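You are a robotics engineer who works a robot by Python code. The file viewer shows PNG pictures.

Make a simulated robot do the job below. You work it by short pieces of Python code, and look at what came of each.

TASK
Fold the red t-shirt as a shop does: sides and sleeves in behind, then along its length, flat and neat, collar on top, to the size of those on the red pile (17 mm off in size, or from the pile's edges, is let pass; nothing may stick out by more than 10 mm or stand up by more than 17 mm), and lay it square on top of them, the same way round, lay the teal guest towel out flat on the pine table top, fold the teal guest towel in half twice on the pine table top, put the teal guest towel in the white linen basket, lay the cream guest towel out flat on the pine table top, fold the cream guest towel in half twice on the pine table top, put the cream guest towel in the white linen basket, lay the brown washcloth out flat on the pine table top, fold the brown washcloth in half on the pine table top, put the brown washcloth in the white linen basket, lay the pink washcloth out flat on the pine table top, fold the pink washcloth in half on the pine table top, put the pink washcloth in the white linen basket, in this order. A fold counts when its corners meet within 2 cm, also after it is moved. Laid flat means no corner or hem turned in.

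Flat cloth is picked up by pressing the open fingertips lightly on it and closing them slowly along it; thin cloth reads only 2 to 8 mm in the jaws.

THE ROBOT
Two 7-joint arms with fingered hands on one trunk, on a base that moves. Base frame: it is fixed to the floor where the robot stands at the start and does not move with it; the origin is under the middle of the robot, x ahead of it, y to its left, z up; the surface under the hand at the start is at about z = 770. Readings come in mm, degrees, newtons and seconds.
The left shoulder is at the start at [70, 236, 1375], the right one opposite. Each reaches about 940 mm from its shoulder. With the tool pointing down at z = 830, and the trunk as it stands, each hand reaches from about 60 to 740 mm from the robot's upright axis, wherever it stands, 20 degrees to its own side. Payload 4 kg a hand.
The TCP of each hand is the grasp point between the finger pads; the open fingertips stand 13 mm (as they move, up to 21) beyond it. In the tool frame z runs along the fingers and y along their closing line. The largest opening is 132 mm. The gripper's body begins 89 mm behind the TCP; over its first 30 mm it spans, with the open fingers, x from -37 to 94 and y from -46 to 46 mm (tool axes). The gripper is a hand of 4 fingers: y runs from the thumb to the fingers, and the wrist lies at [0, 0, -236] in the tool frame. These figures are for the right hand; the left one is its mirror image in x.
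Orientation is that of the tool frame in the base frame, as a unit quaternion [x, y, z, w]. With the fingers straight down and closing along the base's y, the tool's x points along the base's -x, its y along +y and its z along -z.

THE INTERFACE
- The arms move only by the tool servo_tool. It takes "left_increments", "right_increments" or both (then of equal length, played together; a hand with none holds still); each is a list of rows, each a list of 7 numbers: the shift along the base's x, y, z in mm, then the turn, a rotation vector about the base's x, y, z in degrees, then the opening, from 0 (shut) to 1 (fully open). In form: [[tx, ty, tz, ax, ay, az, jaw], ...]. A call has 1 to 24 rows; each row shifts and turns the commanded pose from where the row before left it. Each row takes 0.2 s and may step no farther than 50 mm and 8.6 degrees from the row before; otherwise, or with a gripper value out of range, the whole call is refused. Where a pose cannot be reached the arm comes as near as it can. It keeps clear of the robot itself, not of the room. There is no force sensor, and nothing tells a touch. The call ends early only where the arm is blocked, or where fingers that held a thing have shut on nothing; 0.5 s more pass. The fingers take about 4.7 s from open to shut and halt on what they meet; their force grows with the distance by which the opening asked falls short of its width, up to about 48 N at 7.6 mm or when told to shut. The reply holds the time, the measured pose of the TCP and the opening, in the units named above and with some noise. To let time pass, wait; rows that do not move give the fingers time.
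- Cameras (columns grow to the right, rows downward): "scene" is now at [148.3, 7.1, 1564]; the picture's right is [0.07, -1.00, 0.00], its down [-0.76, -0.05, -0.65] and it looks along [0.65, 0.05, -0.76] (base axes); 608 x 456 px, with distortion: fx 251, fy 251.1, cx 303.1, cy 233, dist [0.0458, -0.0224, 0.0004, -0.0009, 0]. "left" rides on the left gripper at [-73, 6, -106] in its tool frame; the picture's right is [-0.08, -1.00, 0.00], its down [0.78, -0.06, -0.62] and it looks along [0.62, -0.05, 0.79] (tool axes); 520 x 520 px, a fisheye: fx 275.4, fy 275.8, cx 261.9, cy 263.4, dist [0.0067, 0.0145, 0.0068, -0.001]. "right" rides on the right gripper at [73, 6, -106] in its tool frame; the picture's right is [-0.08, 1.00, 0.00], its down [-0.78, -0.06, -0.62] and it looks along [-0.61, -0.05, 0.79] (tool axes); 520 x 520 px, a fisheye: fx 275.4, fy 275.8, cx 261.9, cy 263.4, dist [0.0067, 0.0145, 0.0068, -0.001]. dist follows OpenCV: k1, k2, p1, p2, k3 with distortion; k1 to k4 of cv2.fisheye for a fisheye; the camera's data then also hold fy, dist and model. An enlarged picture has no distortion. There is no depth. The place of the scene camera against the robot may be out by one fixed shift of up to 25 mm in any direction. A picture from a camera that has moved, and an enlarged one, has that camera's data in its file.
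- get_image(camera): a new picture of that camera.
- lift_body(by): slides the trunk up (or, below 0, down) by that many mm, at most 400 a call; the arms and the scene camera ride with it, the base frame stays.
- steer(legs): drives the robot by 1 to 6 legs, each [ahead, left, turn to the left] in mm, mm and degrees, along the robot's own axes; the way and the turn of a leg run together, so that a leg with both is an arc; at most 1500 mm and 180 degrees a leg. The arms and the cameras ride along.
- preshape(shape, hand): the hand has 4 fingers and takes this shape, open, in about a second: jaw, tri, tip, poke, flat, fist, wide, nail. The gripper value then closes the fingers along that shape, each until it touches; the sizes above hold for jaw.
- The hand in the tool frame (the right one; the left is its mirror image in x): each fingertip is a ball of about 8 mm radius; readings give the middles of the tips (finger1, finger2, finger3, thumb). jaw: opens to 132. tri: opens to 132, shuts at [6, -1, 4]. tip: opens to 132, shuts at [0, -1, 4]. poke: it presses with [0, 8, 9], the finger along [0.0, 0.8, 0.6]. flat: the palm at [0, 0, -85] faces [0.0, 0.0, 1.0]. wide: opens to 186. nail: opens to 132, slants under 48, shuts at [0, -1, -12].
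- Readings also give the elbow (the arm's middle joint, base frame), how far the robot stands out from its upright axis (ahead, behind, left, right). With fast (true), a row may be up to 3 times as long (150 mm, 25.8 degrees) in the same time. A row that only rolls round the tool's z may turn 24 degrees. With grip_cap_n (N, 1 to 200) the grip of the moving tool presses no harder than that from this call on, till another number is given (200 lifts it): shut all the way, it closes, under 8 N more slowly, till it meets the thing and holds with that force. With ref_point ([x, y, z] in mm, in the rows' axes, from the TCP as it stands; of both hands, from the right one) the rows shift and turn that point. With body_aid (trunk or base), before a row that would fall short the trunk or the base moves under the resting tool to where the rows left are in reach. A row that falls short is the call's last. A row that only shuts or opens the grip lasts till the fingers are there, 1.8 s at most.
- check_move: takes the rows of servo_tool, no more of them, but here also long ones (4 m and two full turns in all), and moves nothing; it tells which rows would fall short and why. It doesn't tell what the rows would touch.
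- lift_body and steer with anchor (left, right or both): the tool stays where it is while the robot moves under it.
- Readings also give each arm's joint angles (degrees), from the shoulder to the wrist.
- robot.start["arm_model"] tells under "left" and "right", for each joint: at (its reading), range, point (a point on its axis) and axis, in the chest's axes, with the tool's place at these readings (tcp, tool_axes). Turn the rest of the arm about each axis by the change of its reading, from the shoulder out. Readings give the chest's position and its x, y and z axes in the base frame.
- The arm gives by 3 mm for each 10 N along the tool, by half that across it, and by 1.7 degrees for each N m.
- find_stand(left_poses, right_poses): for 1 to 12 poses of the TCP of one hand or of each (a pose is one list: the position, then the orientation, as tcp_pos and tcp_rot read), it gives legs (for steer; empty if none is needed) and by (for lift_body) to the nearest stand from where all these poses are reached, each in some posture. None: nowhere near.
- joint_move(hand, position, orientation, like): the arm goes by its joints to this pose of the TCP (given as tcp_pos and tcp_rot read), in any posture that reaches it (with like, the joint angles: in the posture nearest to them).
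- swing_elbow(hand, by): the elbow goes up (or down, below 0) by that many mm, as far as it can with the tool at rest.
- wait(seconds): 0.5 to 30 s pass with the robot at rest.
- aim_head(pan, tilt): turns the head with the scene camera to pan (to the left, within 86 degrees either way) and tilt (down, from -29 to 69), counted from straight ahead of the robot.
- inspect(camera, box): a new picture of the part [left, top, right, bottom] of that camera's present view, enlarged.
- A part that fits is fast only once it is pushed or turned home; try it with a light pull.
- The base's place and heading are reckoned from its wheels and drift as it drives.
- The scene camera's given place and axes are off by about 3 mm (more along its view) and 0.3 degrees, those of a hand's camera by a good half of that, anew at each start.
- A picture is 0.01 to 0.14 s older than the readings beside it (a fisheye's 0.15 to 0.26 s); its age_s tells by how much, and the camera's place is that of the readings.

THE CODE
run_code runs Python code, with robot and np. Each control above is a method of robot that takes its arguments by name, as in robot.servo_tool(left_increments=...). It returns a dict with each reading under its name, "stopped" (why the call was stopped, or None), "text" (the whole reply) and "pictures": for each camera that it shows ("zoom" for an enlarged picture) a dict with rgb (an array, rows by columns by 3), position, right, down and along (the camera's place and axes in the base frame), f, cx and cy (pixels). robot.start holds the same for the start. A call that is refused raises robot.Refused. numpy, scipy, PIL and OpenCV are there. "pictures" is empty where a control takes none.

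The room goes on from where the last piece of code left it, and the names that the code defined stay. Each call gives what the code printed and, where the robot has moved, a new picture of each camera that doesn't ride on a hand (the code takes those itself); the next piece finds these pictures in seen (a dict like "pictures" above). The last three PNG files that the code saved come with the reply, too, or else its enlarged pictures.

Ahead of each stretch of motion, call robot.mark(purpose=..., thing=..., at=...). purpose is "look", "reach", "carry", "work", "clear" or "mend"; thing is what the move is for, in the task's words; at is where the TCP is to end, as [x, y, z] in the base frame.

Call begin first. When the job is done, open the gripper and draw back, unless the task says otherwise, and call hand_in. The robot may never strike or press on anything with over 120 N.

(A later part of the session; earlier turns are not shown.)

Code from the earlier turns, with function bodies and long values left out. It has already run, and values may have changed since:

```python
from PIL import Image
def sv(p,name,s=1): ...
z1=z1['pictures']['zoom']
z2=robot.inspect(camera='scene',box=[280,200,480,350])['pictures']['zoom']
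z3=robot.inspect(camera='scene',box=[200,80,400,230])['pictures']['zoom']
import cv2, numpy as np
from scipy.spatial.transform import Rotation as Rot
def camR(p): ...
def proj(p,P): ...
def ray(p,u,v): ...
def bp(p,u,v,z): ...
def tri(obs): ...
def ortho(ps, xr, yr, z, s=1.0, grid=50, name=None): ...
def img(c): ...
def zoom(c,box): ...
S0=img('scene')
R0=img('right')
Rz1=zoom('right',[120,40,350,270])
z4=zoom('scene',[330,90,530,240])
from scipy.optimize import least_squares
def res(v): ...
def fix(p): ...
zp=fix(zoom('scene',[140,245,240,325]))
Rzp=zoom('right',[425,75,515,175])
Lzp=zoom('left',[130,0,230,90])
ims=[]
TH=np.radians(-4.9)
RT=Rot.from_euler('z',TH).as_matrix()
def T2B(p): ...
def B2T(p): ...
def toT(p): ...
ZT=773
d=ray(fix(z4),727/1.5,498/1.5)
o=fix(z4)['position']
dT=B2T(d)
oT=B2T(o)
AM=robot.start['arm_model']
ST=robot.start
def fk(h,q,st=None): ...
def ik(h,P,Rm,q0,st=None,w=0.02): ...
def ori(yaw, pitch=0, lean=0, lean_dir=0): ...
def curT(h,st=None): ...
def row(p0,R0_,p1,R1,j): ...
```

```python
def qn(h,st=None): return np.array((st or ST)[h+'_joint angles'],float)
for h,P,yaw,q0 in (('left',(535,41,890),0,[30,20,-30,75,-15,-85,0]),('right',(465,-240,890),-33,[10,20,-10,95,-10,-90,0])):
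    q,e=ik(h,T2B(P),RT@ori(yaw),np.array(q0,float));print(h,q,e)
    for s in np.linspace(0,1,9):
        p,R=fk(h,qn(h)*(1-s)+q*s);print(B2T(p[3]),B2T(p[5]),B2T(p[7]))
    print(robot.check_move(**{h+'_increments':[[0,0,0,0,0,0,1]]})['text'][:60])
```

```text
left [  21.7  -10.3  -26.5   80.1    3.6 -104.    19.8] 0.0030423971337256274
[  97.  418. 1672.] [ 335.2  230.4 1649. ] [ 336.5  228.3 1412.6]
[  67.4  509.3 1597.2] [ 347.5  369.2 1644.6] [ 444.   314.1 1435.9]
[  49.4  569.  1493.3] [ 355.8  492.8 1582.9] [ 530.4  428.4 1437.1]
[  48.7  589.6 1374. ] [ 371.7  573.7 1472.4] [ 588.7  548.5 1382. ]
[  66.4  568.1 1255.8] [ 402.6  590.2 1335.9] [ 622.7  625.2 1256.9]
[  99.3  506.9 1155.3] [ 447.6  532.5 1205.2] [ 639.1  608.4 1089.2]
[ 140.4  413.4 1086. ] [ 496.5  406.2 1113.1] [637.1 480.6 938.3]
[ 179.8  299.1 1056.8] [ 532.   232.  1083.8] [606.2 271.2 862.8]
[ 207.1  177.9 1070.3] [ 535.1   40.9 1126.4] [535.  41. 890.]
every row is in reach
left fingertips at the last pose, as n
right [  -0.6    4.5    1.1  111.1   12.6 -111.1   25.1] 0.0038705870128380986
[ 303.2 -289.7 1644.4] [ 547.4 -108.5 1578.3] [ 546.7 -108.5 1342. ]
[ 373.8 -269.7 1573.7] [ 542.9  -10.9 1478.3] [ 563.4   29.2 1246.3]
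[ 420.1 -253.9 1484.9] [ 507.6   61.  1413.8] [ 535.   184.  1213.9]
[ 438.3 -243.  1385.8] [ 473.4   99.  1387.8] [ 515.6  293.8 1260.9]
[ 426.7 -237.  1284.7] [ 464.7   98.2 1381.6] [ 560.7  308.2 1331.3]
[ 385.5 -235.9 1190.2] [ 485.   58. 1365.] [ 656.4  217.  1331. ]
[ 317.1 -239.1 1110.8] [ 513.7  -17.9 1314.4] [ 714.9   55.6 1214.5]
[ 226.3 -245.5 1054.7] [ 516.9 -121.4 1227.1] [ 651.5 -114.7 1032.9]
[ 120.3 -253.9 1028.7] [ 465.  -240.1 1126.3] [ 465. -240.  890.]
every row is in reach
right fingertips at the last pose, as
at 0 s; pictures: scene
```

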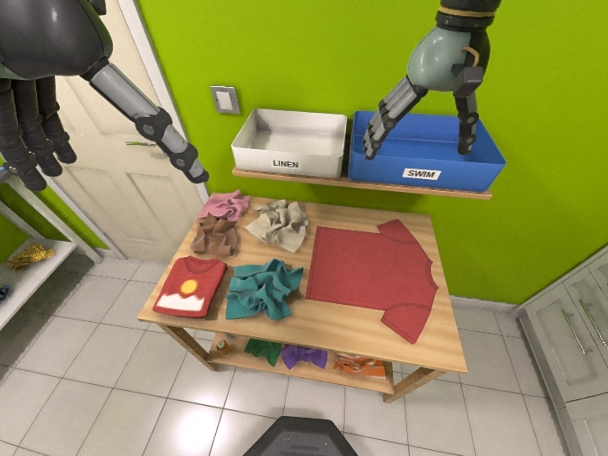

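```python
def upd(r):
    global ST
    if 'left_tcp_pos' in r: ST=r
    return r
def show(r=None):
    r=r or ST
    print('t',r['time'],'stopped',r['stopped'],'base',r['robot x, y, heading'],'chest',r['chest position'])
    for h in('left','right'):
        p,R=curT(h,r);print(h,'T',p,'y',np.round(R[:,1],2).tolist(),'z',np.round(R[:,2],2).tolist(),'w',r[h+'_grip_width'],'q',r[h+'_joint angles'],'elb',B2T(r[h+'_elbow']))
def mark(purpose,thing,P): robot.mark(purpose=purpose,thing=thing,at=[float(round(v,1)) for v in T2B(P)])
def jm(h,P,R,like=None):
    kw=dict(hand=h,position=[float(v) for v in T2B(P)],orientation=[float(v) for v in Rot.from_matrix(RT@R).as_quat()])
    if like is not None: kw['like']=[float(v) for v in like]
    return upd(robot.joint_move(**kw))
q,e=ik('left',T2B((535,41,890)),RT@ori(0),np.array([45,45,-50,85,-50,-70,-30.]));print(q,e,fk('left',q)[0][3])
mark('reach','red t-shirt',(535,41,890))
try:
    r=jm('left',(535,41,890),ori(0),q);print(r['text'])
except robot.Refused as ex: print('refused',ex)
show()
```

```text
[  21.5  -10.6  -25.7   80.1    1.2 -104.    21.5] 0.006882453681038456 [ 220.9  158.5 1070.2]
refused it found no way there; nothing moved
t 0.0 stopped None base [-0.2, -2.5, -0.2] chest [3.9, 0.6, 1375.0]
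left T [ 340.   229.6 1410.7] y [-0.09, 1.0, -0.01] z [0.0, -0.01, -1.0] w 131.7 q [-8.4, 146.1, 54.4, 117.6, -81.1, 63.6, -112.6] elb [  96.8  417.9 1672.1]
right T [ 550.1 -107.6 1340.5] y [-0.08, 1.0, -0.0] z [-0.01, -0.0, -1.0] w 131.7 q [145.8, 17.1, -130.2, 88.4, -75.3, 52.8, 58.8] elb [ 303.1 -290.2 1643.9]
at 0 s; pictures: scene
```

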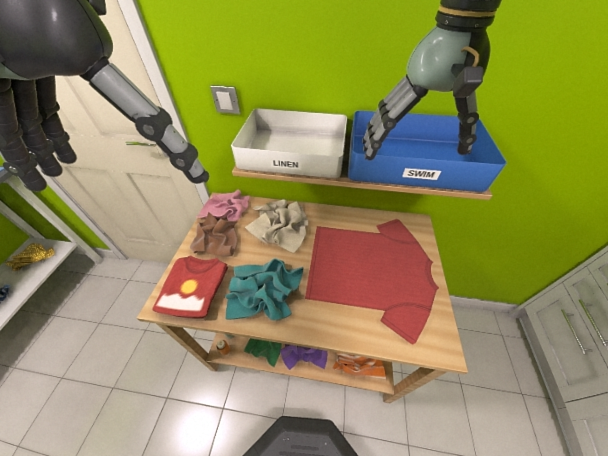

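```python
def chk(h,wps,j=0.4,st=None,full=False):
    p,R=curT(h,st);rows=[]
    for P,Rm in wps:
        rows.append(row(p,R,P,Rm,j));p,R=np.array(P,float),Rm
    t=robot.check_move(**{h+'_increments':rows})['text']
    return t if full else t.split('\n')[0]
for via in [(400,400,1250),(400,500,1200),(450,550,1250),(350,600,1200),(500,450,1250),(520,350,1250),(550,230,1300)]:
  for yw in (90,45):
    print(via,yw,chk('left',[(via,ori(yw)),((500,300,980),ori(20)),((535,41,890),ori(0))])[:170])
```

```text
(400, 400, 1250) 90 left hand would fall short: row 2, 3 (row 2: joint 2, 7 at its end (1 is at the shoulder); short by 68.0 mm and 16.0 degrees; another posture of the arm reaches the last 
(400, 400, 1250) 45 left hand would fall short: row 1, 2, 3 (row 1: joint 2, 7 at its end (1 is at the shoulder); short by 8.0 mm and 2.0 degrees; another posture of the arm reaches the last
(400, 500, 1200) 90 left hand would fall short: row 2, 3 (row 2: joint 2, 7 at its end (1 is at the shoulder); short by 80.0 mm and 19.0 degrees; another posture of the arm reaches the last 
(400, 500, 1200) 45 left hand would fall short: row 1, 2, 3 (row 1: joint 2, 7 at its end (1 is at the shoulder); short by 63.0 mm and 9.0 degrees; another posture of the arm reaches the las
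(450, 550, 1250) 90 left hand would fall short: row 2, 3 (row 2: joint 2, 7 at its end (1 is at the shoulder); short by 109.0 mm and 22.0 degrees; another posture of the arm reaches the last
(450, 550, 1250) 45 left hand would fall short: row 1, 2, 3 (row 1: joint 2, 7 at its end (1 is at the shoulder); short by 118.0 mm and 17.0 degrees; another posture of the arm reaches the l
(350, 600, 1200) 90 left hand would fall short: row 2, 3 (row 2: joint 2, 7 at its end (1 is at the shoulder); short by 110.0 mm and 21.0 degrees; another posture of the arm reaches the last
(350, 600, 1200) 45 left hand would fall short: row 1, 2, 3 (row 1: joint 2, 7 at its end (1 is at the shoulder); short by 143.0 mm and 17.0 degrees; another posture of the arm reaches the l
(500, 450, 1250) 90 left hand would fall short: row 2, 3 (row 2: joint 2, 7 at its end (1 is at the shoulder); short by 84.0 mm and 20.0 degrees; another posture of the arm reaches the last 
(500, 450, 1250) 45 left hand would fall short: row 1, 2, 3 (row 1: joint 2, 7 at its end (1 is at the shoulder); short by 67.0 mm and 11.0 degrees; another posture of the arm reaches the la
(520, 350, 1250) 90 left hand would fall short: row 2, 3 (row 2: joint 2, 7 at its end (1 is at the shoulder); short by 70.0 mm and 19.0 degrees; another posture of the arm reaches the last 
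(520, 350, 1250) 45 left hand would fall short: row 1, 2, 3 (row 1: joint 2, 7 at its end (1 is at the shoulder); short by 27.0 mm and 5.0 degrees; another posture of the arm reaches the las
(550, 230, 1300) 90 left hand would fall short: row 1, 2, 3 (row 1: joint 2, 5 at its end (1 is at the shoulder); short by 155.0 mm and 4.0 degrees; another posture of the arm reaches the la
(550, 230, 1300) 45 left hand would fall short: row 1, 2, 3 (row 1: joint 2, 5 at its end (1 is at the shoulder); short by 159.0 mm and 33.0 degrees; another posture of the arm reaches the l
at 0 s; pictures: scene
```

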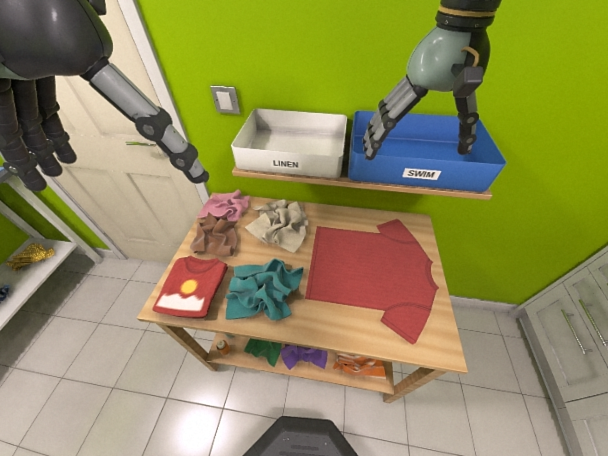

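```python
def dev(h,q1,st=None):
    q0=qn(h,st);P=np.array([fk(h,q0*(1-s)+q1*s,st)[0][7] for s in np.linspace(0,1,15)])
    d=P[-1]-P[0];L=np.linalg.norm(d);d/=L
    t=np.clip((P-P[0])@d,0,L)
    return np.linalg.norm(P-P[0]-np.outer(t,d),axis=1).max(),P[:,0].max(),min(P[0,2],P[-1,2])-P[:,2].min()
out=[]
for a in (300,400,500):
 for b in (300,400,500,600):
  for z in (950,1050,1150):
   for q0 in ([10,60,0,100,-50,-60,0],[30,70,-30,100,-70,-20,-50]):
    q,e=ik('left',T2B((a,b,z)),RT@ori(0),np.array(q0,float))
    if e<1 and q[1]<80: out.append((dev('left',q),(a,b,z),q))
out.sort(key=lambda o:o[0][0])
for o in out[:25]: print(np.array(o[0]),o[1],o[2])
```

```text
[141.4 444.9   0. ] (300, 500, 950) [-14.4  77.9   2.7 114.6 -84.  -15.6 107.1]
[160.5 482.2   0. ] (300, 600, 950) [-22.2  76.9  15.2  97.  -84.  -12.9  87.2]
[160.6 549.4  45.3] (500, 600, 1150) [ 122.3   55.  -132.5   65.   -84.    22.5   89.6]
[170.3 540.9  19.9] (500, 500, 1150) [ 123.5   56.  -126.5   84.7  -84.    18.6  108.9]
[176.7 424.2   0. ] (400, 300, 1150) [ 120.8   55.  -110.5  126.4  -84.    17.   154.3]
[176.7 424.2   0. ] (400, 300, 1150) [ 120.8   55.  -110.5  126.4  -84.    17.   154.3]
[178.7 403.4   0. ] (300, 400, 950) [ 27.6  77.2 -44.4 127.2 -84.  -18.8 129. ]
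[184.7 532.4   9.7] (500, 400, 1150) [ 119.9   52.  -118.3   96.8  -84.    17.3  126.3]
[184.7 532.4   9.7] (500, 400, 1150) [ 119.9   52.  -118.3   96.8  -84.    17.3  126.3]
[186.9 441.3   0. ] (400, 500, 1050) [ 104.6   76.4 -109.5  105.4  -84.     1.9  113.6]
[188.7 449.8   0. ] (400, 600, 1050) [ 106.5   78.3 -112.3   87.8  -84.     3.5   94.1]
[188.7 449.8   0. ] (400, 600, 1050) [ 106.4   78.3 -112.2   87.8  -84.     3.5   94.1]
[189.8 432.7   0. ] (400, 400, 1050) [  99.8   69.1 -104.1  117.4  -84.     0.8  133.1]
[197.4 424.2   0. ] (400, 300, 1050) [  96.4   56.7 -100.2  124.   -84.     0.2  152.1]
[197.4 424.2   0. ] (400, 300, 1050) [  96.4   56.7 -100.2  124.   -84.     0.2  152.1]
[198.3 523.8   3. ] (500, 300, 1150) [ 115.1   44.  -110.   103.   -84.    16.9  141.8]
[198.3 523.8   3. ] (500, 300, 1150) [ 115.1   44.  -110.   103.   -84.    16.9  141.8]
[200.4 441.2   0. ] (400, 500, 950) [ 47.2  72.  -56.3  97.5 -84.  -13.  106.1]
[200.5 441.2   0. ] (400, 500, 950) [ 47.3  72.  -56.3  97.5 -84.  -13.  106.1]
[201.7 540.9   0. ] (500, 500, 1050) [  96.7   60.4 -102.3   82.4  -84.     4.1  106.9]
[201.7 540.9   0. ] (500, 500, 1050) [  96.7   60.4 -102.3   82.4  -84.     4.1  106.9]
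[202.6 549.4   7.4] (500, 600, 1050) [  96.3   60.1 -103.9   62.3  -84.     6.7   87.2]
[207.6 532.3   0. ] (500, 400, 1050) [  95.9   55.2 -100.6   94.6  -84.     2.9  124.3]
[207.6 532.3   0. ] (500, 400, 1050) [  95.9   55.2 -100.6   94.6  -84.     2.9  124.3]
[211.  432.7   0. ] (400, 400, 950) [ 59.2  66.4 -71.9 109.4 -84.  -14.6 125.4]
at 0 s; pictures: none, as the robot has not moved
```

```python
done=False
for P in [(535,41,900),(500,150,950),(470,250,960),(430,300,980),(400,330,1000),(350,380,970),(300,400,950)]:
    q,e=ik('left',T2B(P),RT@ori(0),np.array([70,60,-80,105,-84,-10,120.]))
    print(P,q,round(e,1),np.array(dev('left',q)))
    mark('reach','red t-shirt',P)
    try:
        r=jm('left',P,ori(0),q);print(r['text']);done=True;break
    except robot.Refused as ex: print('refused',ex)
show()
```

```text
(535, 41, 900) [ 69.9   5.2 -87.3  65.6 -82.2 -18.4 143.8] 0.0 [324.8 537.9   0. ]
time: 7.9
left_tcp_pos: [536.4, -5.1, 899.5]
left_tcp_rot: [0.737, 0.676, 0.001, -0.001]
left_grip_width: 131.7
left_shape: jaw
left_fingertips: [[-22.9, 73.8, 4.9], [0.2, 74.1, 5.1], [22.9, 73.7, 4.3], [0.3, -75.4, 3.7]]
left_joint angles: [73.0, 5.6, -92.7, 68.4, -79.6, -14.3, 147.0]
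left_elbow: [403.0, 238.1, 1270.9]
right_tcp_pos: [538.9, -155.4, 1340.3]
right_tcp_rot: [0.001, 1.0, 0.0, -0.004]
right_grip_width: 131.7
right_shape: jaw
right_fingertips: [[22.7, 73.9, 5.2], [0.3, 73.8, 5.1], [-23.2, 74.1, 5.4], [-0.6, -75.0, 3.8]]
right_joint angles: [146.0, 17.2, -130.0, 88.6, -75.6, 52.9, 58.8]
right_elbow: [276.0, -315.1, 1643.9]
trunk travel left (down, up): [-855.0, 85.0]
robot x, y, heading: [-0.2, -2.5, -0.2]
stands out: [620.0, 290.0, 310.0, 400.0]
chest position: [5.2, -0.6, 1374.0]
chest axes: [[1.0, 0.0, -0.0039], [0.0, 1.0, 0.0005], [0.0039, -0.0005, 1.0]]
head pan, tilt: [4.0, 49.1]
t 7.9 stopped None base [-0.2, -2.5, -0.2] chest [5.2, -0.6, 1374.0]
left T [534.9  40.7 899.5] y [1.0, -0.0, -0.0] z [-0.0, 0.0, -1.0] w 131.7 q [73.0, 5.6, -92.7, 68.4, -79.6, -14.3, 147.0] elb [ 381.2  271.7 1270.9]
right T [ 550.2 -108.8 1340.3] y [-0.08, 1.0, -0.0] z [-0.01, -0.0, -1.0] w 131.7 q [146.0, 17.2, -130.0, 88.6, -75.6, 52.9, 58.8] elb [ 301.9 -290.4 1643.9]
at 8 s; pictures: scene
```

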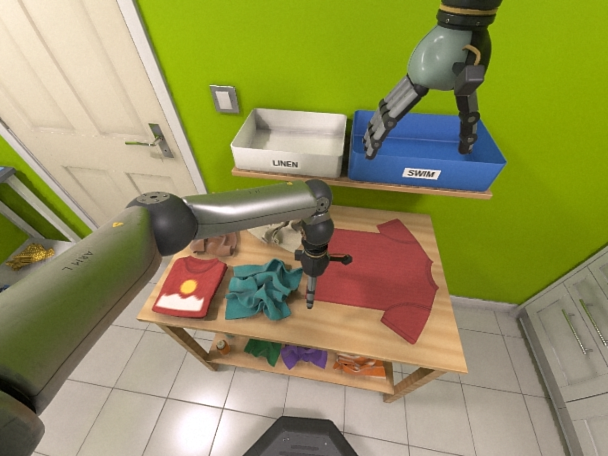

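```python
L1=img('left');sv(L1,'a.png',1.5)
def family(h,P,Rm,st=None):
    lo,hi=np.array(AM[h]['range']).T;out=[]
    for j5 in (-83,-70,-50,-30,0,30):
        def f(q):
            p,R=fk(h,q,st)
            return np.r_[p[7]-T2B(P),np.degrees(Rot.from_matrix(R@(RT@Rm).T).as_rotvec())*4,5*(q[4]-j5)]
        r=least_squares(f,[35,20,-40,80,j5,-70,40],bounds=(lo,hi),max_nfev=80)
        print('  ',r.x,round(np.linalg.norm(r.fun),1),B2T(fk(h,r.x,st)[0][3]))
for h,P,yaw in (('right',(480,-245,790),-33),('right',(290,-245,790),-33),('right',(560,-245,790),33),('left',(555,41,790),0),('left',(360,41,790),0)):
    print(h,P);family(h,P,ori(yaw))
print(chk('right',[((470,-240,890),ori(-33))]))
print(chk('left',[((555,41,790),ori(0)),((360,41,800),ori(0)),((420,41,860),ori(0)),((490,41,800),ori(0,-30))]))
```

```text
right (480, -245, 790)
   [ 10.8  -5.3  29.2  84.3 -83.  -99.9  92.7] 0.0 [ 181.2 -205.  1037.9]
   [  7.8  -4.4  25.7  87.6 -70.  -97.8  82.7] 0.0 [ 164.7 -209.7 1033.6]
   [  4.1  -3.5  20.7  91.5 -50.  -96.2  67.3] 0.0 [ 143.9 -214.5 1029.5]
   [  1.4  -2.4  15.4  94.  -30.  -95.4  52.4] 0.0 [ 129.1 -220.1 1027.4]
   [ -0.4  -0.    7.2  95.4   0.  -95.   30.7] 0.0 [ 120.2 -230.8 1026.4]
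   [  0.8   2.7  -1.1  94.   30.  -95.4   9.1] 0.0 [ 128.3 -242.2 1027.4]
right (290, -245, 790)
   [ -7.8  45.  -25.4 116.2 -83.  -54.7 158. ] 0.0 [ 104.7 -465.1 1117. ]
   [-21.1 -16.9  31.8 117.7 -70.  -92.5  72.3] 0.0 [ -12.7 -152.6 1050.1]
   [-26.1 -13.3  24.5 119.5 -50.  -90.5  60.2] 0.0 [ -38.4 -172.7 1055.3]
   [-29.5 -10.1  17.7 120.7 -30.  -89.5  47.6] 0.0 [ -55.8 -190.4 1060.2]
   [-31.9  -4.9   7.9 121.3   0.  -89.1  28.6] 0.0 [ -67.  -217.3 1063.5]
   [-31.    0.7  -1.5 120.7  30.  -89.5   9.5] 0.0 [ -60.1 -245.7 1060.2]
right (560, -245, 790)
   [ 30.3  24.5 -21.1  62.3 -83.  -58.8  61.5] 0.0 [ 289.1 -346.7 1111.6]
   [ 20.8   6.9  13.   67.6 -70.  -88.2  27.3] 0.0 [ 245.5 -265.2 1063.2]
   [ 17.    3.5  14.6  73.6 -50.  -91.3   7. ] 0.0 [ 223.5 -247.2 1051.7]
   [ 14.5   2.1  12.2  77.3 -30.  -92.1 -10.5] 0.0 [ 208.9 -238.9 1045.7]
   [ 13.1   1.6   6.6  79.3  -0.  -92.4 -34.9] 0.0 [ 200.6 -233.2 1042.8]
   [ 14.6   1.4   0.9  77.3  30.  -92.1 -59.3] 0.0 [ 209.3 -228.1 1045.7]
left (555, 41, 790)
   [ 47.3  -1.7 -50.   45.9 -79.7 -55.7 111.5] 34.2 [ 321.   228.6 1153.6]
   [ 50.7  -3.5 -58.6  37.8 -70.  -47.  106.1] 0.0 [ 331.5  215.9 1168.1]
   [ 33.4  -7.4 -25.3  50.  -50.  -79.6  69.8] 0.0 [ 267.6  200.  1103.7]
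   [ 27.9  -9.3 -22.3  56.4 -30.  -84.8  48.9] 0.0 [ 241.2  187.8 1086.5]
   [ 24.6 -11.7 -23.9  59.6   0.  -86.6  21.5] 0.0 [ 223.8  171.5 1079. ]
   [ 25.1 -15.7 -24.8  56.4  30.  -84.8  -5.9] 0.0 [ 225.4  147.8 1086.5]
left (360, 41, 790)
   [  -0.3  -11.5  -13.7   89.   -83.  -101.3   91.8] 0.0 [  85.8  166.2 1035.1]
   [ -1.5  -8.1 -17.9  92.  -70.  -98.7  82.8] 0.0 [  76.5  183.3 1031. ]
   [ -3.1  -4.2 -23.5  95.5 -50.  -96.6  68.2] 0.0 [  64.   202.9 1027.7]
   [ -3.9  -1.1 -29.   97.8 -30.  -95.6  53.8] 0.0 [  56.5  218.6 1026.2]
   [ -3.1   2.4 -37.6  99.1   0.  -95.1  32.8] 0.0 [  57.3  235.7 1025.6]
   [  0.1   4.  -46.4  97.8  30.  -95.6  11.7] 0.0 [  72.5  243.4 1026.2]
right hand would fall short: row 1 (row 1: joint 5, 7 at its end (1 is at the shoulder); short by 10.0 mm and 3.0 degrees; another posture of the arm reaches the last pose; with body_aid the robot looks for a place from which the rows are in reach)
left hand would fall short: row 4 (row 4: the arm can't take that pose from this posture; short by 20.0 mm and 7.0 degrees; another posture of the arm reaches the last pose; with body_aid the robot looks for a place from which the rows are in reach)
at 8 s; pictures: scene, a.png
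```

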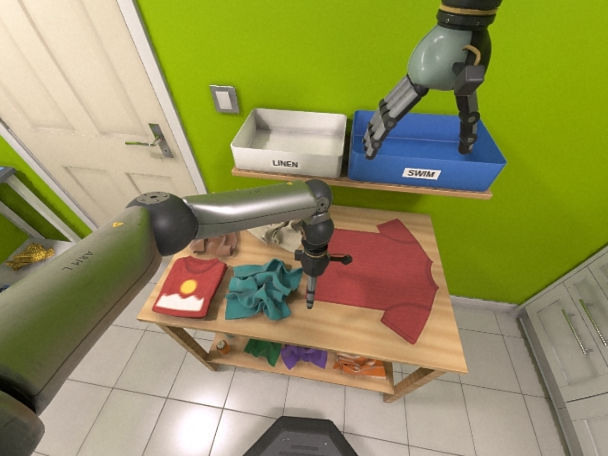

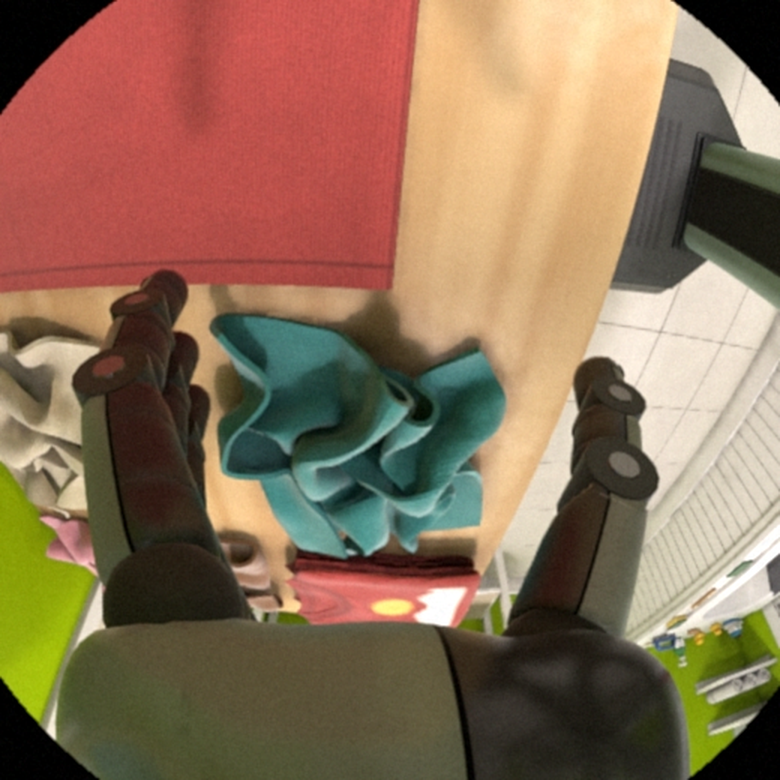

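```python
P=(475,-245,885)
mark('reach','red t-shirt',P)
for like in ([30,30,-40,100,-70,-60,130],[5,10,-5,108,-20,-105,60]):
    q,e=ik('right',T2B(P),RT@ori(-33),np.array(like,float));print(q,e,np.array(dev('right',q)))
q,e=ik('right',T2B(P),RT@ori(-33),np.array([30,35,-40,100,-70,-60,130.]),w=0.2);print(q,e)
try:
    r=jm('right',P,ori(-33),q)
except robot.Refused as ex: print('refused',ex)
show()
R1=img('right');sv(R1,'a.png',1.5)
```

```text
[ 51.   51.6 -68.6 101.6 -84.  -24.8 172. ] 0.03216668206642708 [ 90.5 545.9   0. ]
[   2.2   -5.4   14.6  109.   -16.8 -110.6   39.2] 0.007439847637216963 [430.6 715.1   0. ]
[ 49.5  51.8 -66.9 101.6 -84.  -25.4 171.2] 2.284815575040686
t 12.6 stopped None base [-0.2, -2.5, -0.2] chest [5.2, -1.8, 1375.0]
left T [535.   40.5 899.9] y [1.0, -0.0, -0.0] z [-0.0, 0.0, -1.0] w 131.7 q [73.0, 5.7, -92.7, 68.4, -79.5, -14.4, 146.9] elb [ 381.1  272.5 1272.1]
right T [ 475.9 -245.1  884.5] y [0.84, -0.54, -0.0] z [-0.0, -0.0, -1.0] w 131.7 q [53.3, 52.2, -72.1, 102.3, -82.5, -23.8, 172.7] elb [ 306.1 -467.4 1241.9]
at 13 s; pictures: scene, a.png
```

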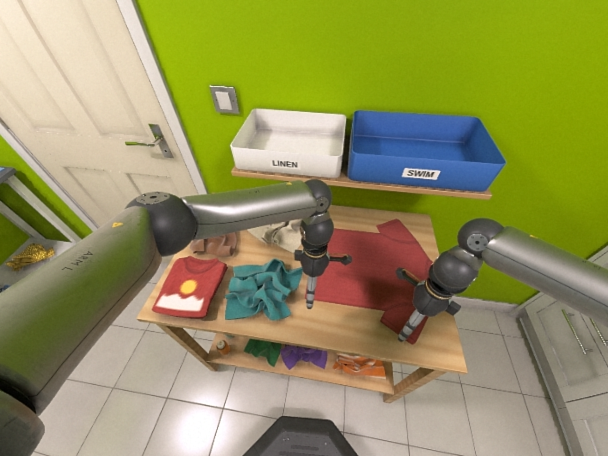

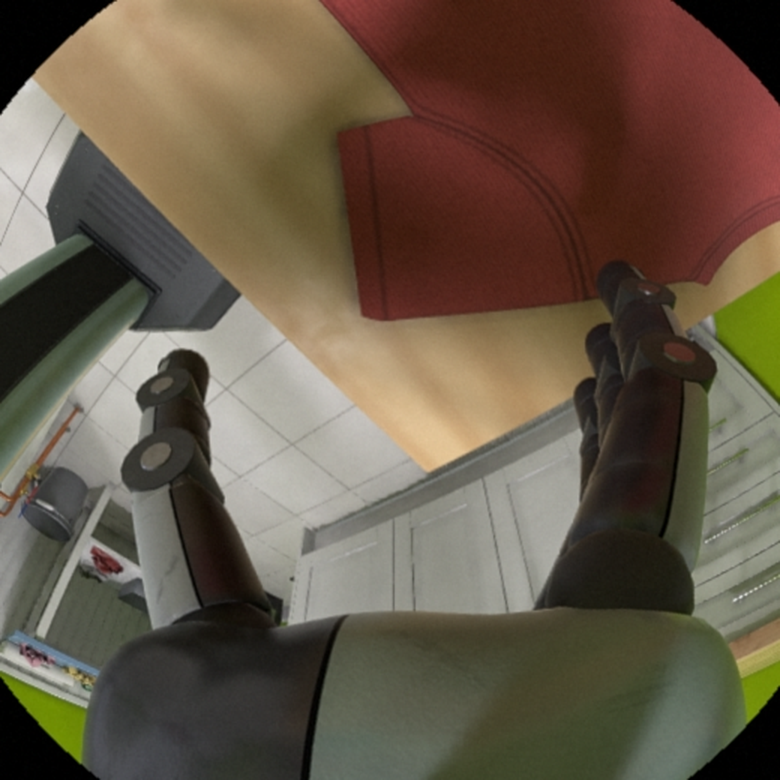

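```python
ims=[]
ortho(toT(L1),(480,640),(-40,120),772,4,grid=20,name='t.png');ims.append(np.array(Image.open('t.png')))
ortho(toT(R1),(410,570),(-320,-160),772,4,grid=20,name='t.png');ims.append(np.array(Image.open('t.png')))
sv(np.hstack(ims),'a.png')
print(chk('right',[((482,-250,790),ori(-33)),((285,-250,800),ori(-33)),((400,-250,900),ori(0)),((540,-250,800),ori(33))]))
print(chk('right',[((482,-250,790),ori(-33)),((285,-250,800),ori(-25)),((400,-250,900),ori(0)),((540,-250,800),ori(33,-25))]))
print(chk('left',[((555,41,790),ori(0)),((360,41,800),ori(0)),((420,41,860),ori(0)),((460,41,800),ori(0,-25))]))
```

```text
every row is in reach
every row is in reach
every row is in reach
at 13 s; pictures: scene, t.png, a.png
```

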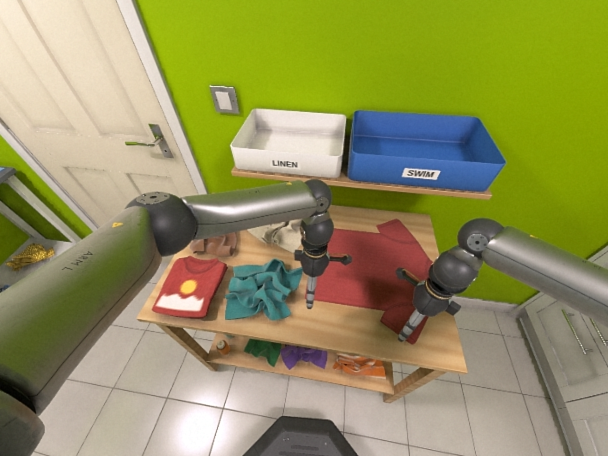

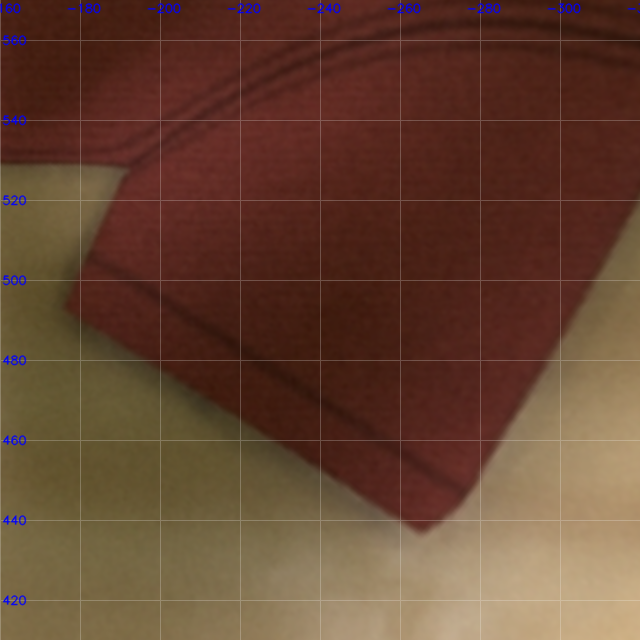

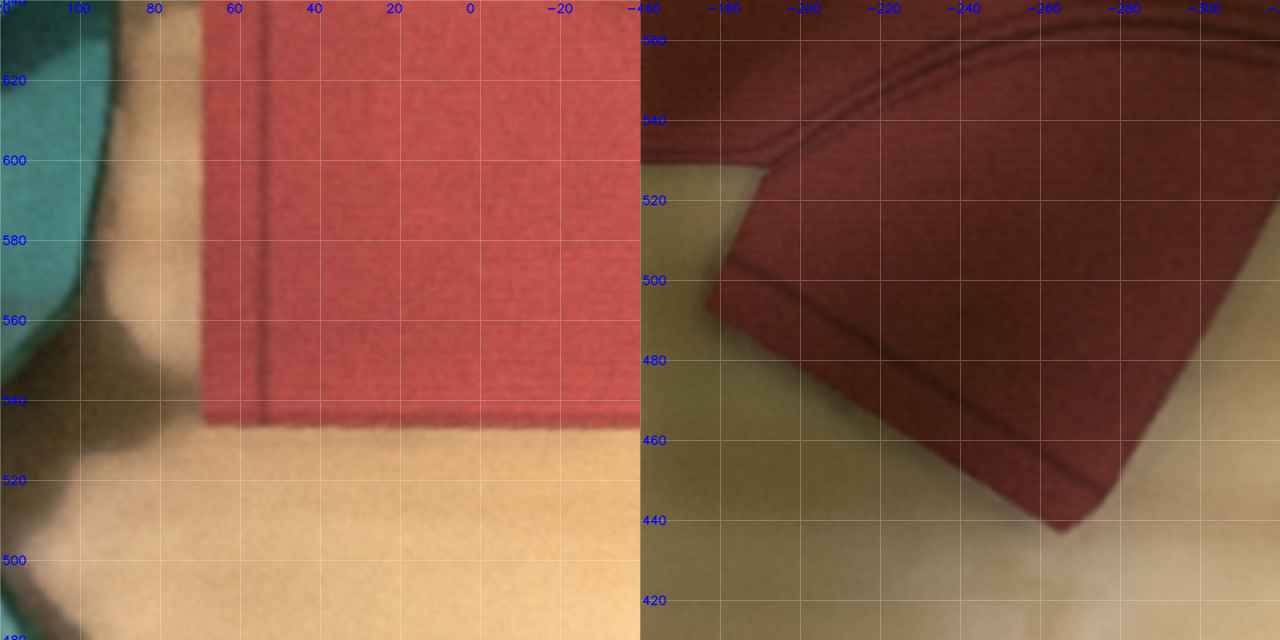

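```python
CMD={}
def sync(hs=('left','right')):
    for h in hs:
        p,R=curT(h);CMD[h]=[p,R,ST[h+'_grip_width']]
sync()
def plan(h,wps,ns):
    p,R,w=CMD[h];out=[]
    for (P,Rm,W),n in zip(wps,ns):
        P=p if P is None else np.array(P,float);Rm=R if Rm is None else Rm;W=w if W is None else W
        rv=Rot.from_matrix(Rm@R.T).as_rotvec()
        for i in range(1,n+1):
            s=i/n;out.append((p+(P-p)*s,Rot.from_rotvec(rv*s).as_matrix()@R,w+(W-w)*s))
        p,R,w=P,Rm,W
    return out
def need(h,wps,v,av):
    p,R,w=CMD[h];ns=[]
    for k,(P,Rm,W) in enumerate(wps):
        P=p if P is None else np.array(P,float);Rm=R if Rm is None else Rm;W=w if W is None else W
        vv=v[k] if isinstance(v,(list,tuple)) else v
        ns.append(max(1,int(np.ceil(max(np.linalg.norm(P-p)/vv,np.degrees(Rot.from_matrix(Rm@R.T).magnitude())/av,abs(W-w)/5.7)-1e-6))))
        p,R,w=P,Rm,W
    return ns
def move(L=None,R=None,v=30,av=7.5,ns=None,check=False,**kw):
    hs={h:w for h,w in(('left',L),('right',R)) if w}
    if ns is None: ns=np.max([need(h,w,v,av) for h,w in hs.items()],0)
    seq={h:plan(h,w,ns) for h,w in hs.items()};N=int(sum(ns))
    if check:
        for h in hs: print(h,N,chk(h,[(s[0],s[1]) for s in [seq[h][i-1] for i in np.cumsum(ns)]]))
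        return
    for i0 in range(0,N,24):
        a={}
        for h in hs:
            p,Rm,w=CMD[h];rows=[]
            for P,R1_,W in seq[h][i0:i0+24]:
                rows.append(row(p,Rm,P,R1_,float(np.clip(W/132,0,1))));p,Rm,w=P,R1_,W
            a[h+'_increments']=rows;CMD[h]=[p,Rm,w]
        r=upd(robot.servo_tool(**a,**kw))
        if r['stopped']:
            print('STOPPED',r['stopped']);break
    err()
    return r
def err():
    for h in('left','right'):
        p,R=curT(h);print(h,'T',p,'err',p-CMD[h][0],'ang',round(np.degrees(Rot.from_matrix(R@CMD[h][1].T).magnitude()),1),'w',ST[h+'_grip_width'],'q',np.round(ST[h+'_joint angles']).astype(int).tolist())
def tips(h): 
    p,R=curT(h);return np.array(ST[h+'_fingertips'])@R.T+p
def orthoim(*a,**k):
    ortho(*a,name='/tmp/t.png',**k);return np.array(Image.open('/tmp/t.png'))
mark('reach','red t-shirt',(562,43,800))
r=move(L=[((562,43.5,801),ori(0),34)],R=[((484,-245,801),ori(-32),34)])
print(r['text'])
L2=img('left');R2=img('right')
sv(np.hstack([L2['rgb'],R2['rgb']]),'a.png',1.3)
sv(np.hstack([orthoim(toT(L2),(480,640),(-40,120),772,4,grid=20),orthoim(toT(R2),(410,570),(-320,-160),772,4,grid=20)]),'b.png')
```

```text
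left T [562.2  42.4 800.9] err [ 0.2 -1.1 -0.1] ang 0.1 w 32.9 q [67, -4, -102, 43, -66, -8, 132]
right T [ 483.9 -244.2  801.9] err [-0.1  0.8  0.9] ang 0.4 w 32.2 q [51, 48, -81, 90, -68, -25, 162]
time: 16.7
left_tcp_pos: [563.8, -5.8, 800.9]
left_tcp_rot: [0.737, 0.676, 0.0, -0.001]
left_grip_width: 32.9
left_shape: jaw
left_fingertips: [[-23.5, 24.7, 5.7], [-0.1, 24.8, 5.5], [23.0, 24.6, 4.7], [0.1, -23.9, 2.2]]
left_joint angles: [66.8, -3.9, -102.0, 42.8, -66.0, -8.5, 132.4]
left_elbow: [384.1, 180.9, 1234.1]
right_tcp_pos: [461.3, -284.6, 801.9]
right_tcp_rot: [0.896, 0.444, 0.001, 0.0]
right_grip_width: 32.2
right_shape: jaw
right_fingertips: [[22.7, 22.0, 3.9], [-0.6, 22.1, 4.2], [-23.1, 22.2, 4.1], [-0.3, -23.4, 1.8]]
right_joint angles: [50.9, 48.0, -80.6, 90.1, -68.1, -25.2, 162.3]
right_elbow: [272.2, -473.0, 1219.1]
left joints allow a turn about the tool's z of: [340.0, -140.0]
right joints allow a turn about the tool's z of: [10.0, -350.0]
trunk travel left (down, up): [-855.0, 85.0]
robot x, y, heading: [-0.2, -2.5, -0.2]
stands out: [630.0, 290.0, 300.0, 550.0]
chest position: [5.0, -1.8, 1375.7]
chest axes: [[1.0, 0.0, -0.0038], [0.0, 1.0, 0.0014], [0.0038, -0.0014, 1.0]]
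head pan, tilt: [4.0, 49.1]
at 17 s; pictures: scene, a.png, t.png, b.png
```

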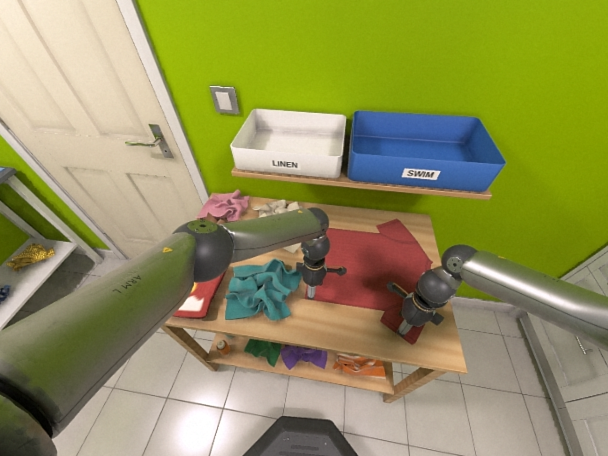

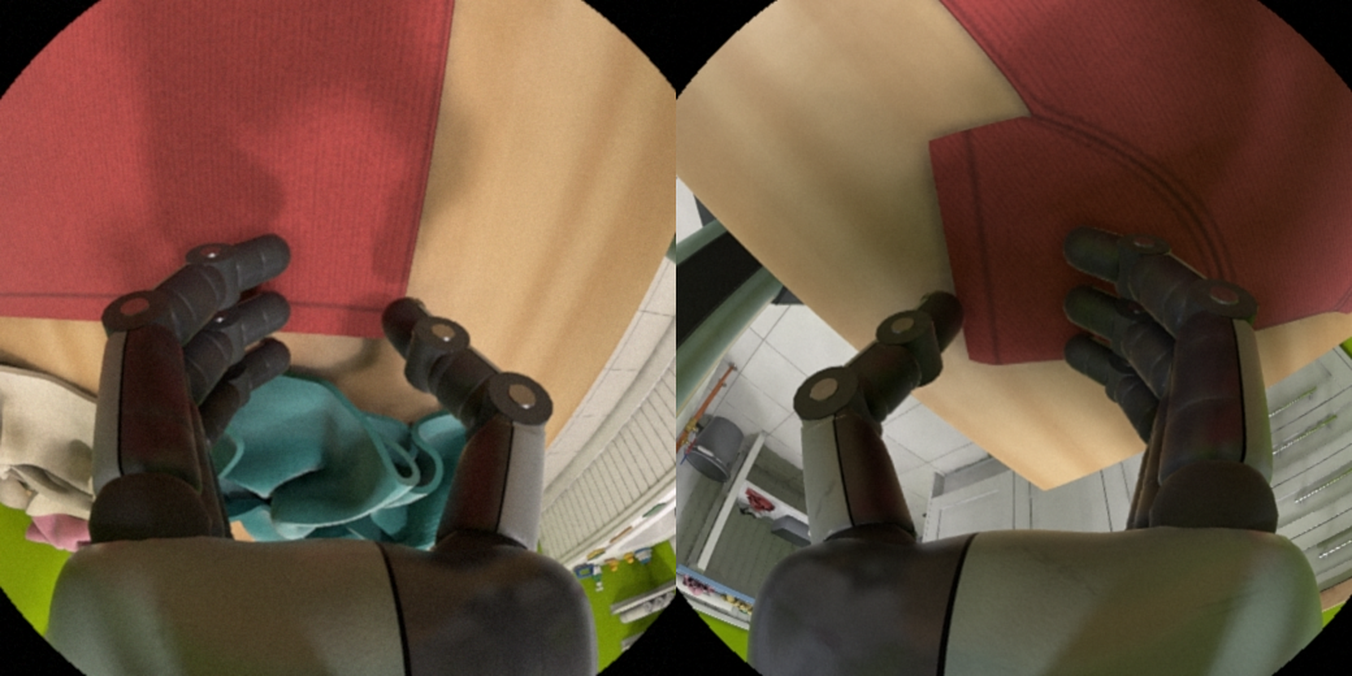

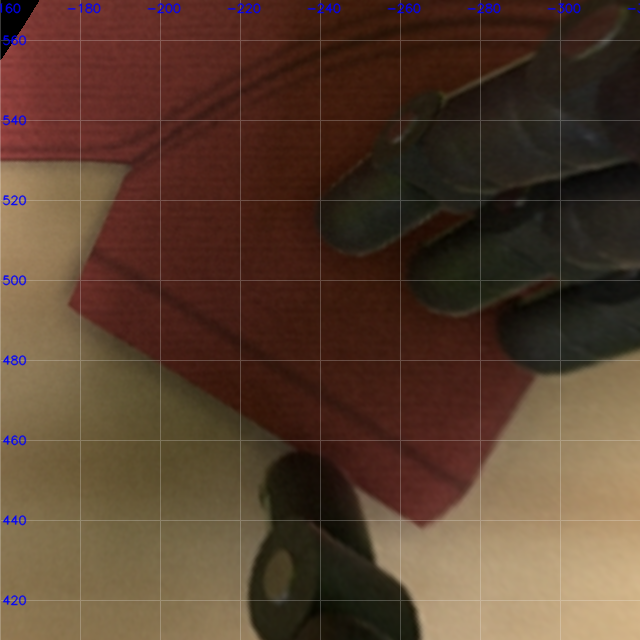

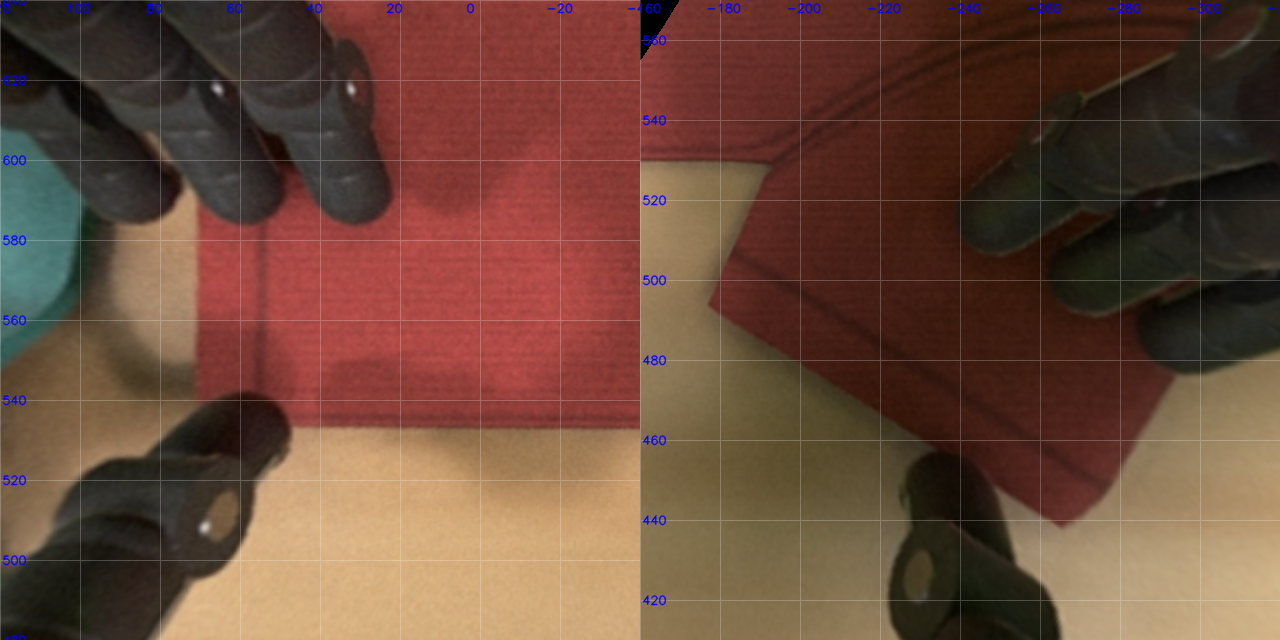

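```python
mark('reach','red t-shirt',(560,44,784))
r=move(L=[((560,44,785),ori(0,3),None)],R=[((482,-244,784),ori(-32,3),None)],v=6)
print(tips('left'),tips('right'));print(ST['left_fingertips'],ST['right_fingertips'])
def hands(name='a.png',s=1.3):
    global Li,Ri
    Li=img('left');Ri=img('right');sv(np.hstack([Li['rgb'],Ri['rgb']]),name,s)
hands()
import os
def orthoim(*a,**k):
    import io
    buf=io.BytesIO();buf.name='x.png';ortho(*a,name=buf,**k);buf.seek(0);return np.array(Image.open(buf))
```

```text
left T [560.2  42.7 788.3] err [ 0.2 -1.3  3.3] ang 0.3 w 33.7 q [65, -2, -102, 47, -63, -12, 134]
right T [ 481.  -243.2  785.7] err [-1.   0.8  1.7] ang 0.5 w 34.8 q [49, 47, -82, 90, -65, -29, 161]
[[585.7  20.2 783. ]
 [585.6  42.1 782.9]
 [585.4  65.5 783.1]
 [534.3  42.9 784.7]] [[ 514.7 -236.5  781.5]
 [ 502.7 -256.6  782.2]
 [ 489.8 -275.9  781.9]
 [ 458.  -229.3  779.5]]
[[-22.5, 25.2, 6.5], [-0.6, 25.1, 6.6], [22.8, 24.9, 6.3], [0.2, -26.0, 2.4]] [[23.7, 24.6, 5.4], [0.3, 25.3, 4.7], [-22.9, 24.7, 4.9], [-0.6, -27.2, 4.9]]
at 18 s; pictures: scene, a.png
```

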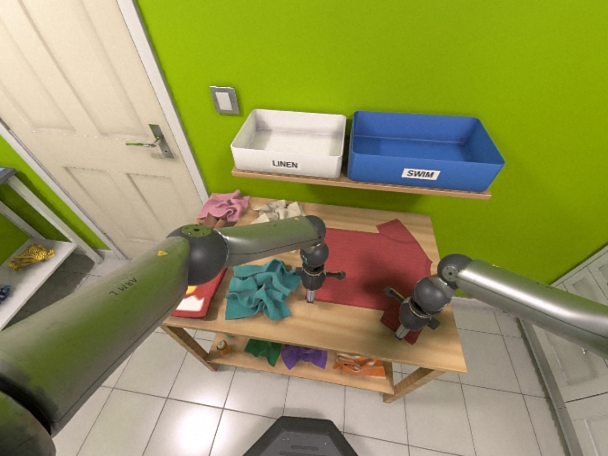

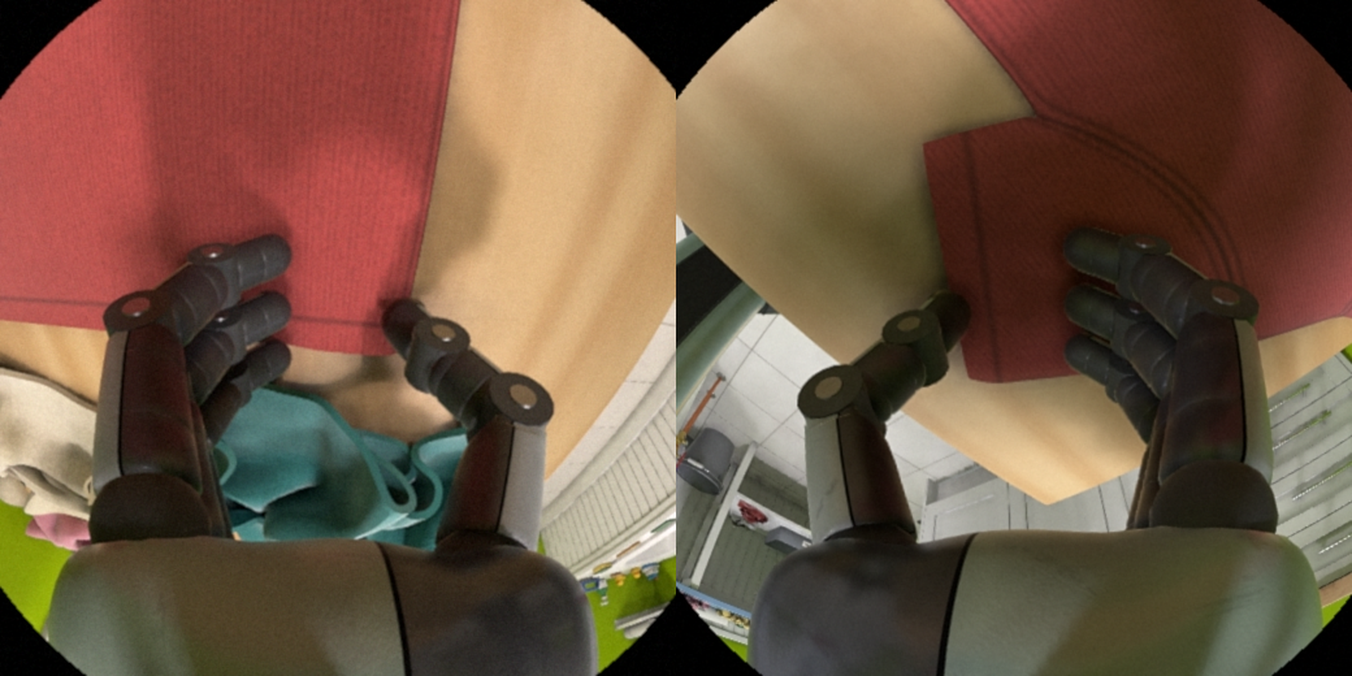

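```python
r=move(L=[(None,None,0),(None,None,0)],R=[(None,None,0),(None,None,0)],ns=[8,2])
print(tips('left'),tips('right'));print(ST['left_fingertips'],ST['right_fingertips'])
hands()
```

```text
STOPPED stopped in row 1 (right hand): the held thing left the tool; the commanded pose is now the measured one
left T [560.   43.4 786. ] err [ 0.  -0.6  1. ] ang 0.1 w 15.9 q [65, -2, -102, 47, -62, -12, 134]
right T [ 481.3 -243.   785.8] err [-0.7  1.   1.8] ang 0.5 w 27.8 q [49, 48, -82, 90, -65, -29, 162]
[[571.6  20.2 783. ]
 [572.4  43.4 782.3]
 [571.3  66.7 783.2]
 [550.7  43.3 785.6]] [[ 512.  -235.7  781.9]
 [ 500.  -254.8  781.6]
 [ 488.6 -274.7  781.7]
 [ 463.1 -232.2  782.4]]
[[-23.2, 11.4, 3.6], [0.0, 12.2, 4.3], [23.3, 11.1, 3.4], [-0.1, -9.3, -0.1]] [[22.5, 21.8, 5.0], [0.0, 21.9, 5.2], [-22.9, 22.9, 5.1], [-0.7, -21.3, 2.4]]
at 19 s; pictures: scene, a.png
```

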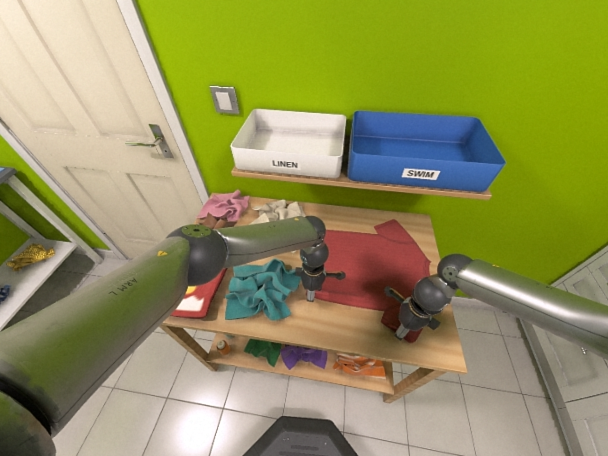

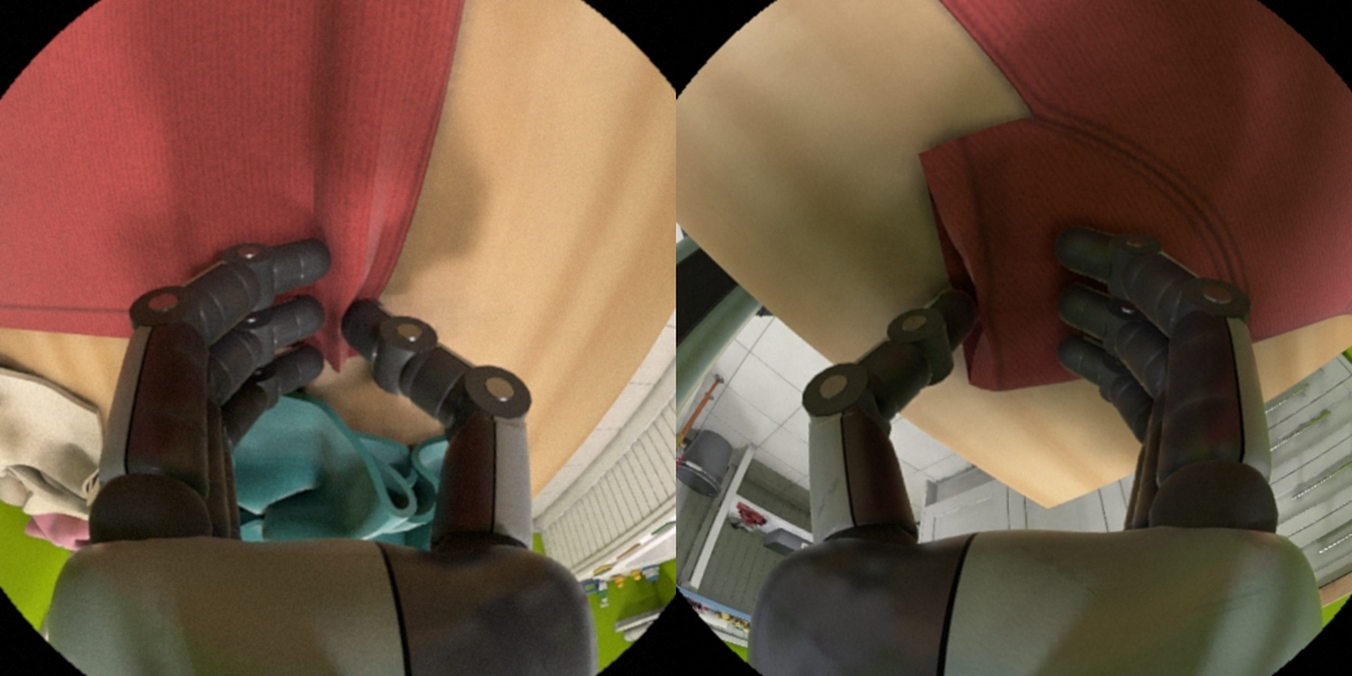

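```python
sync()
pl=CMD['left'][0]+[0,0,-2];pr=CMD['right'][0]+[0,0,-2]
r=move(L=[(pl,None,8),(pl,None,0),(None,None,0)],R=[(pr,None,18),(pr,None,0),(None,None,0)],ns=[2,4,2])
print(tips('left'),tips('right'));print(ST['left_fingertips'],ST['right_fingertips'])
hands()
```

```text
left T [559.8  41.8 788.8] err [-0.3 -1.6  4.8] ang 0.4 w 0.0 q [65, -2, -102, 47, -62, -13, 134]
right T [ 480.8 -241.9  786.9] err [-0.5  1.1  3.1] ang 0.4 w 0.0 q [49, 47, -82, 90, -65, -29, 162]
[[551.9  19.2 787.4]
 [577.1  41.1 781.7]
 [537.9  64.4 794.4]
 [564.9  41.2 789.2]] [[ 475.2 -211.6  793. ]
 [ 497.4 -252.2  777.6]
 [ 450.  -249.9  792.6]
 [ 493.  -249.7  796.9]]
[[-22.6, -8.0, 1.0], [-0.7, 16.9, 8.1], [22.6, -21.5, -6.9], [-0.6, 5.1, -0.1]] [[22.7, -20.6, -7.0], [0.1, 19.0, 10.3], [-23.2, -21.4, -7.0], [0.0, 14.9, -9.3]]
at 25 s; pictures: scene, a.png
```

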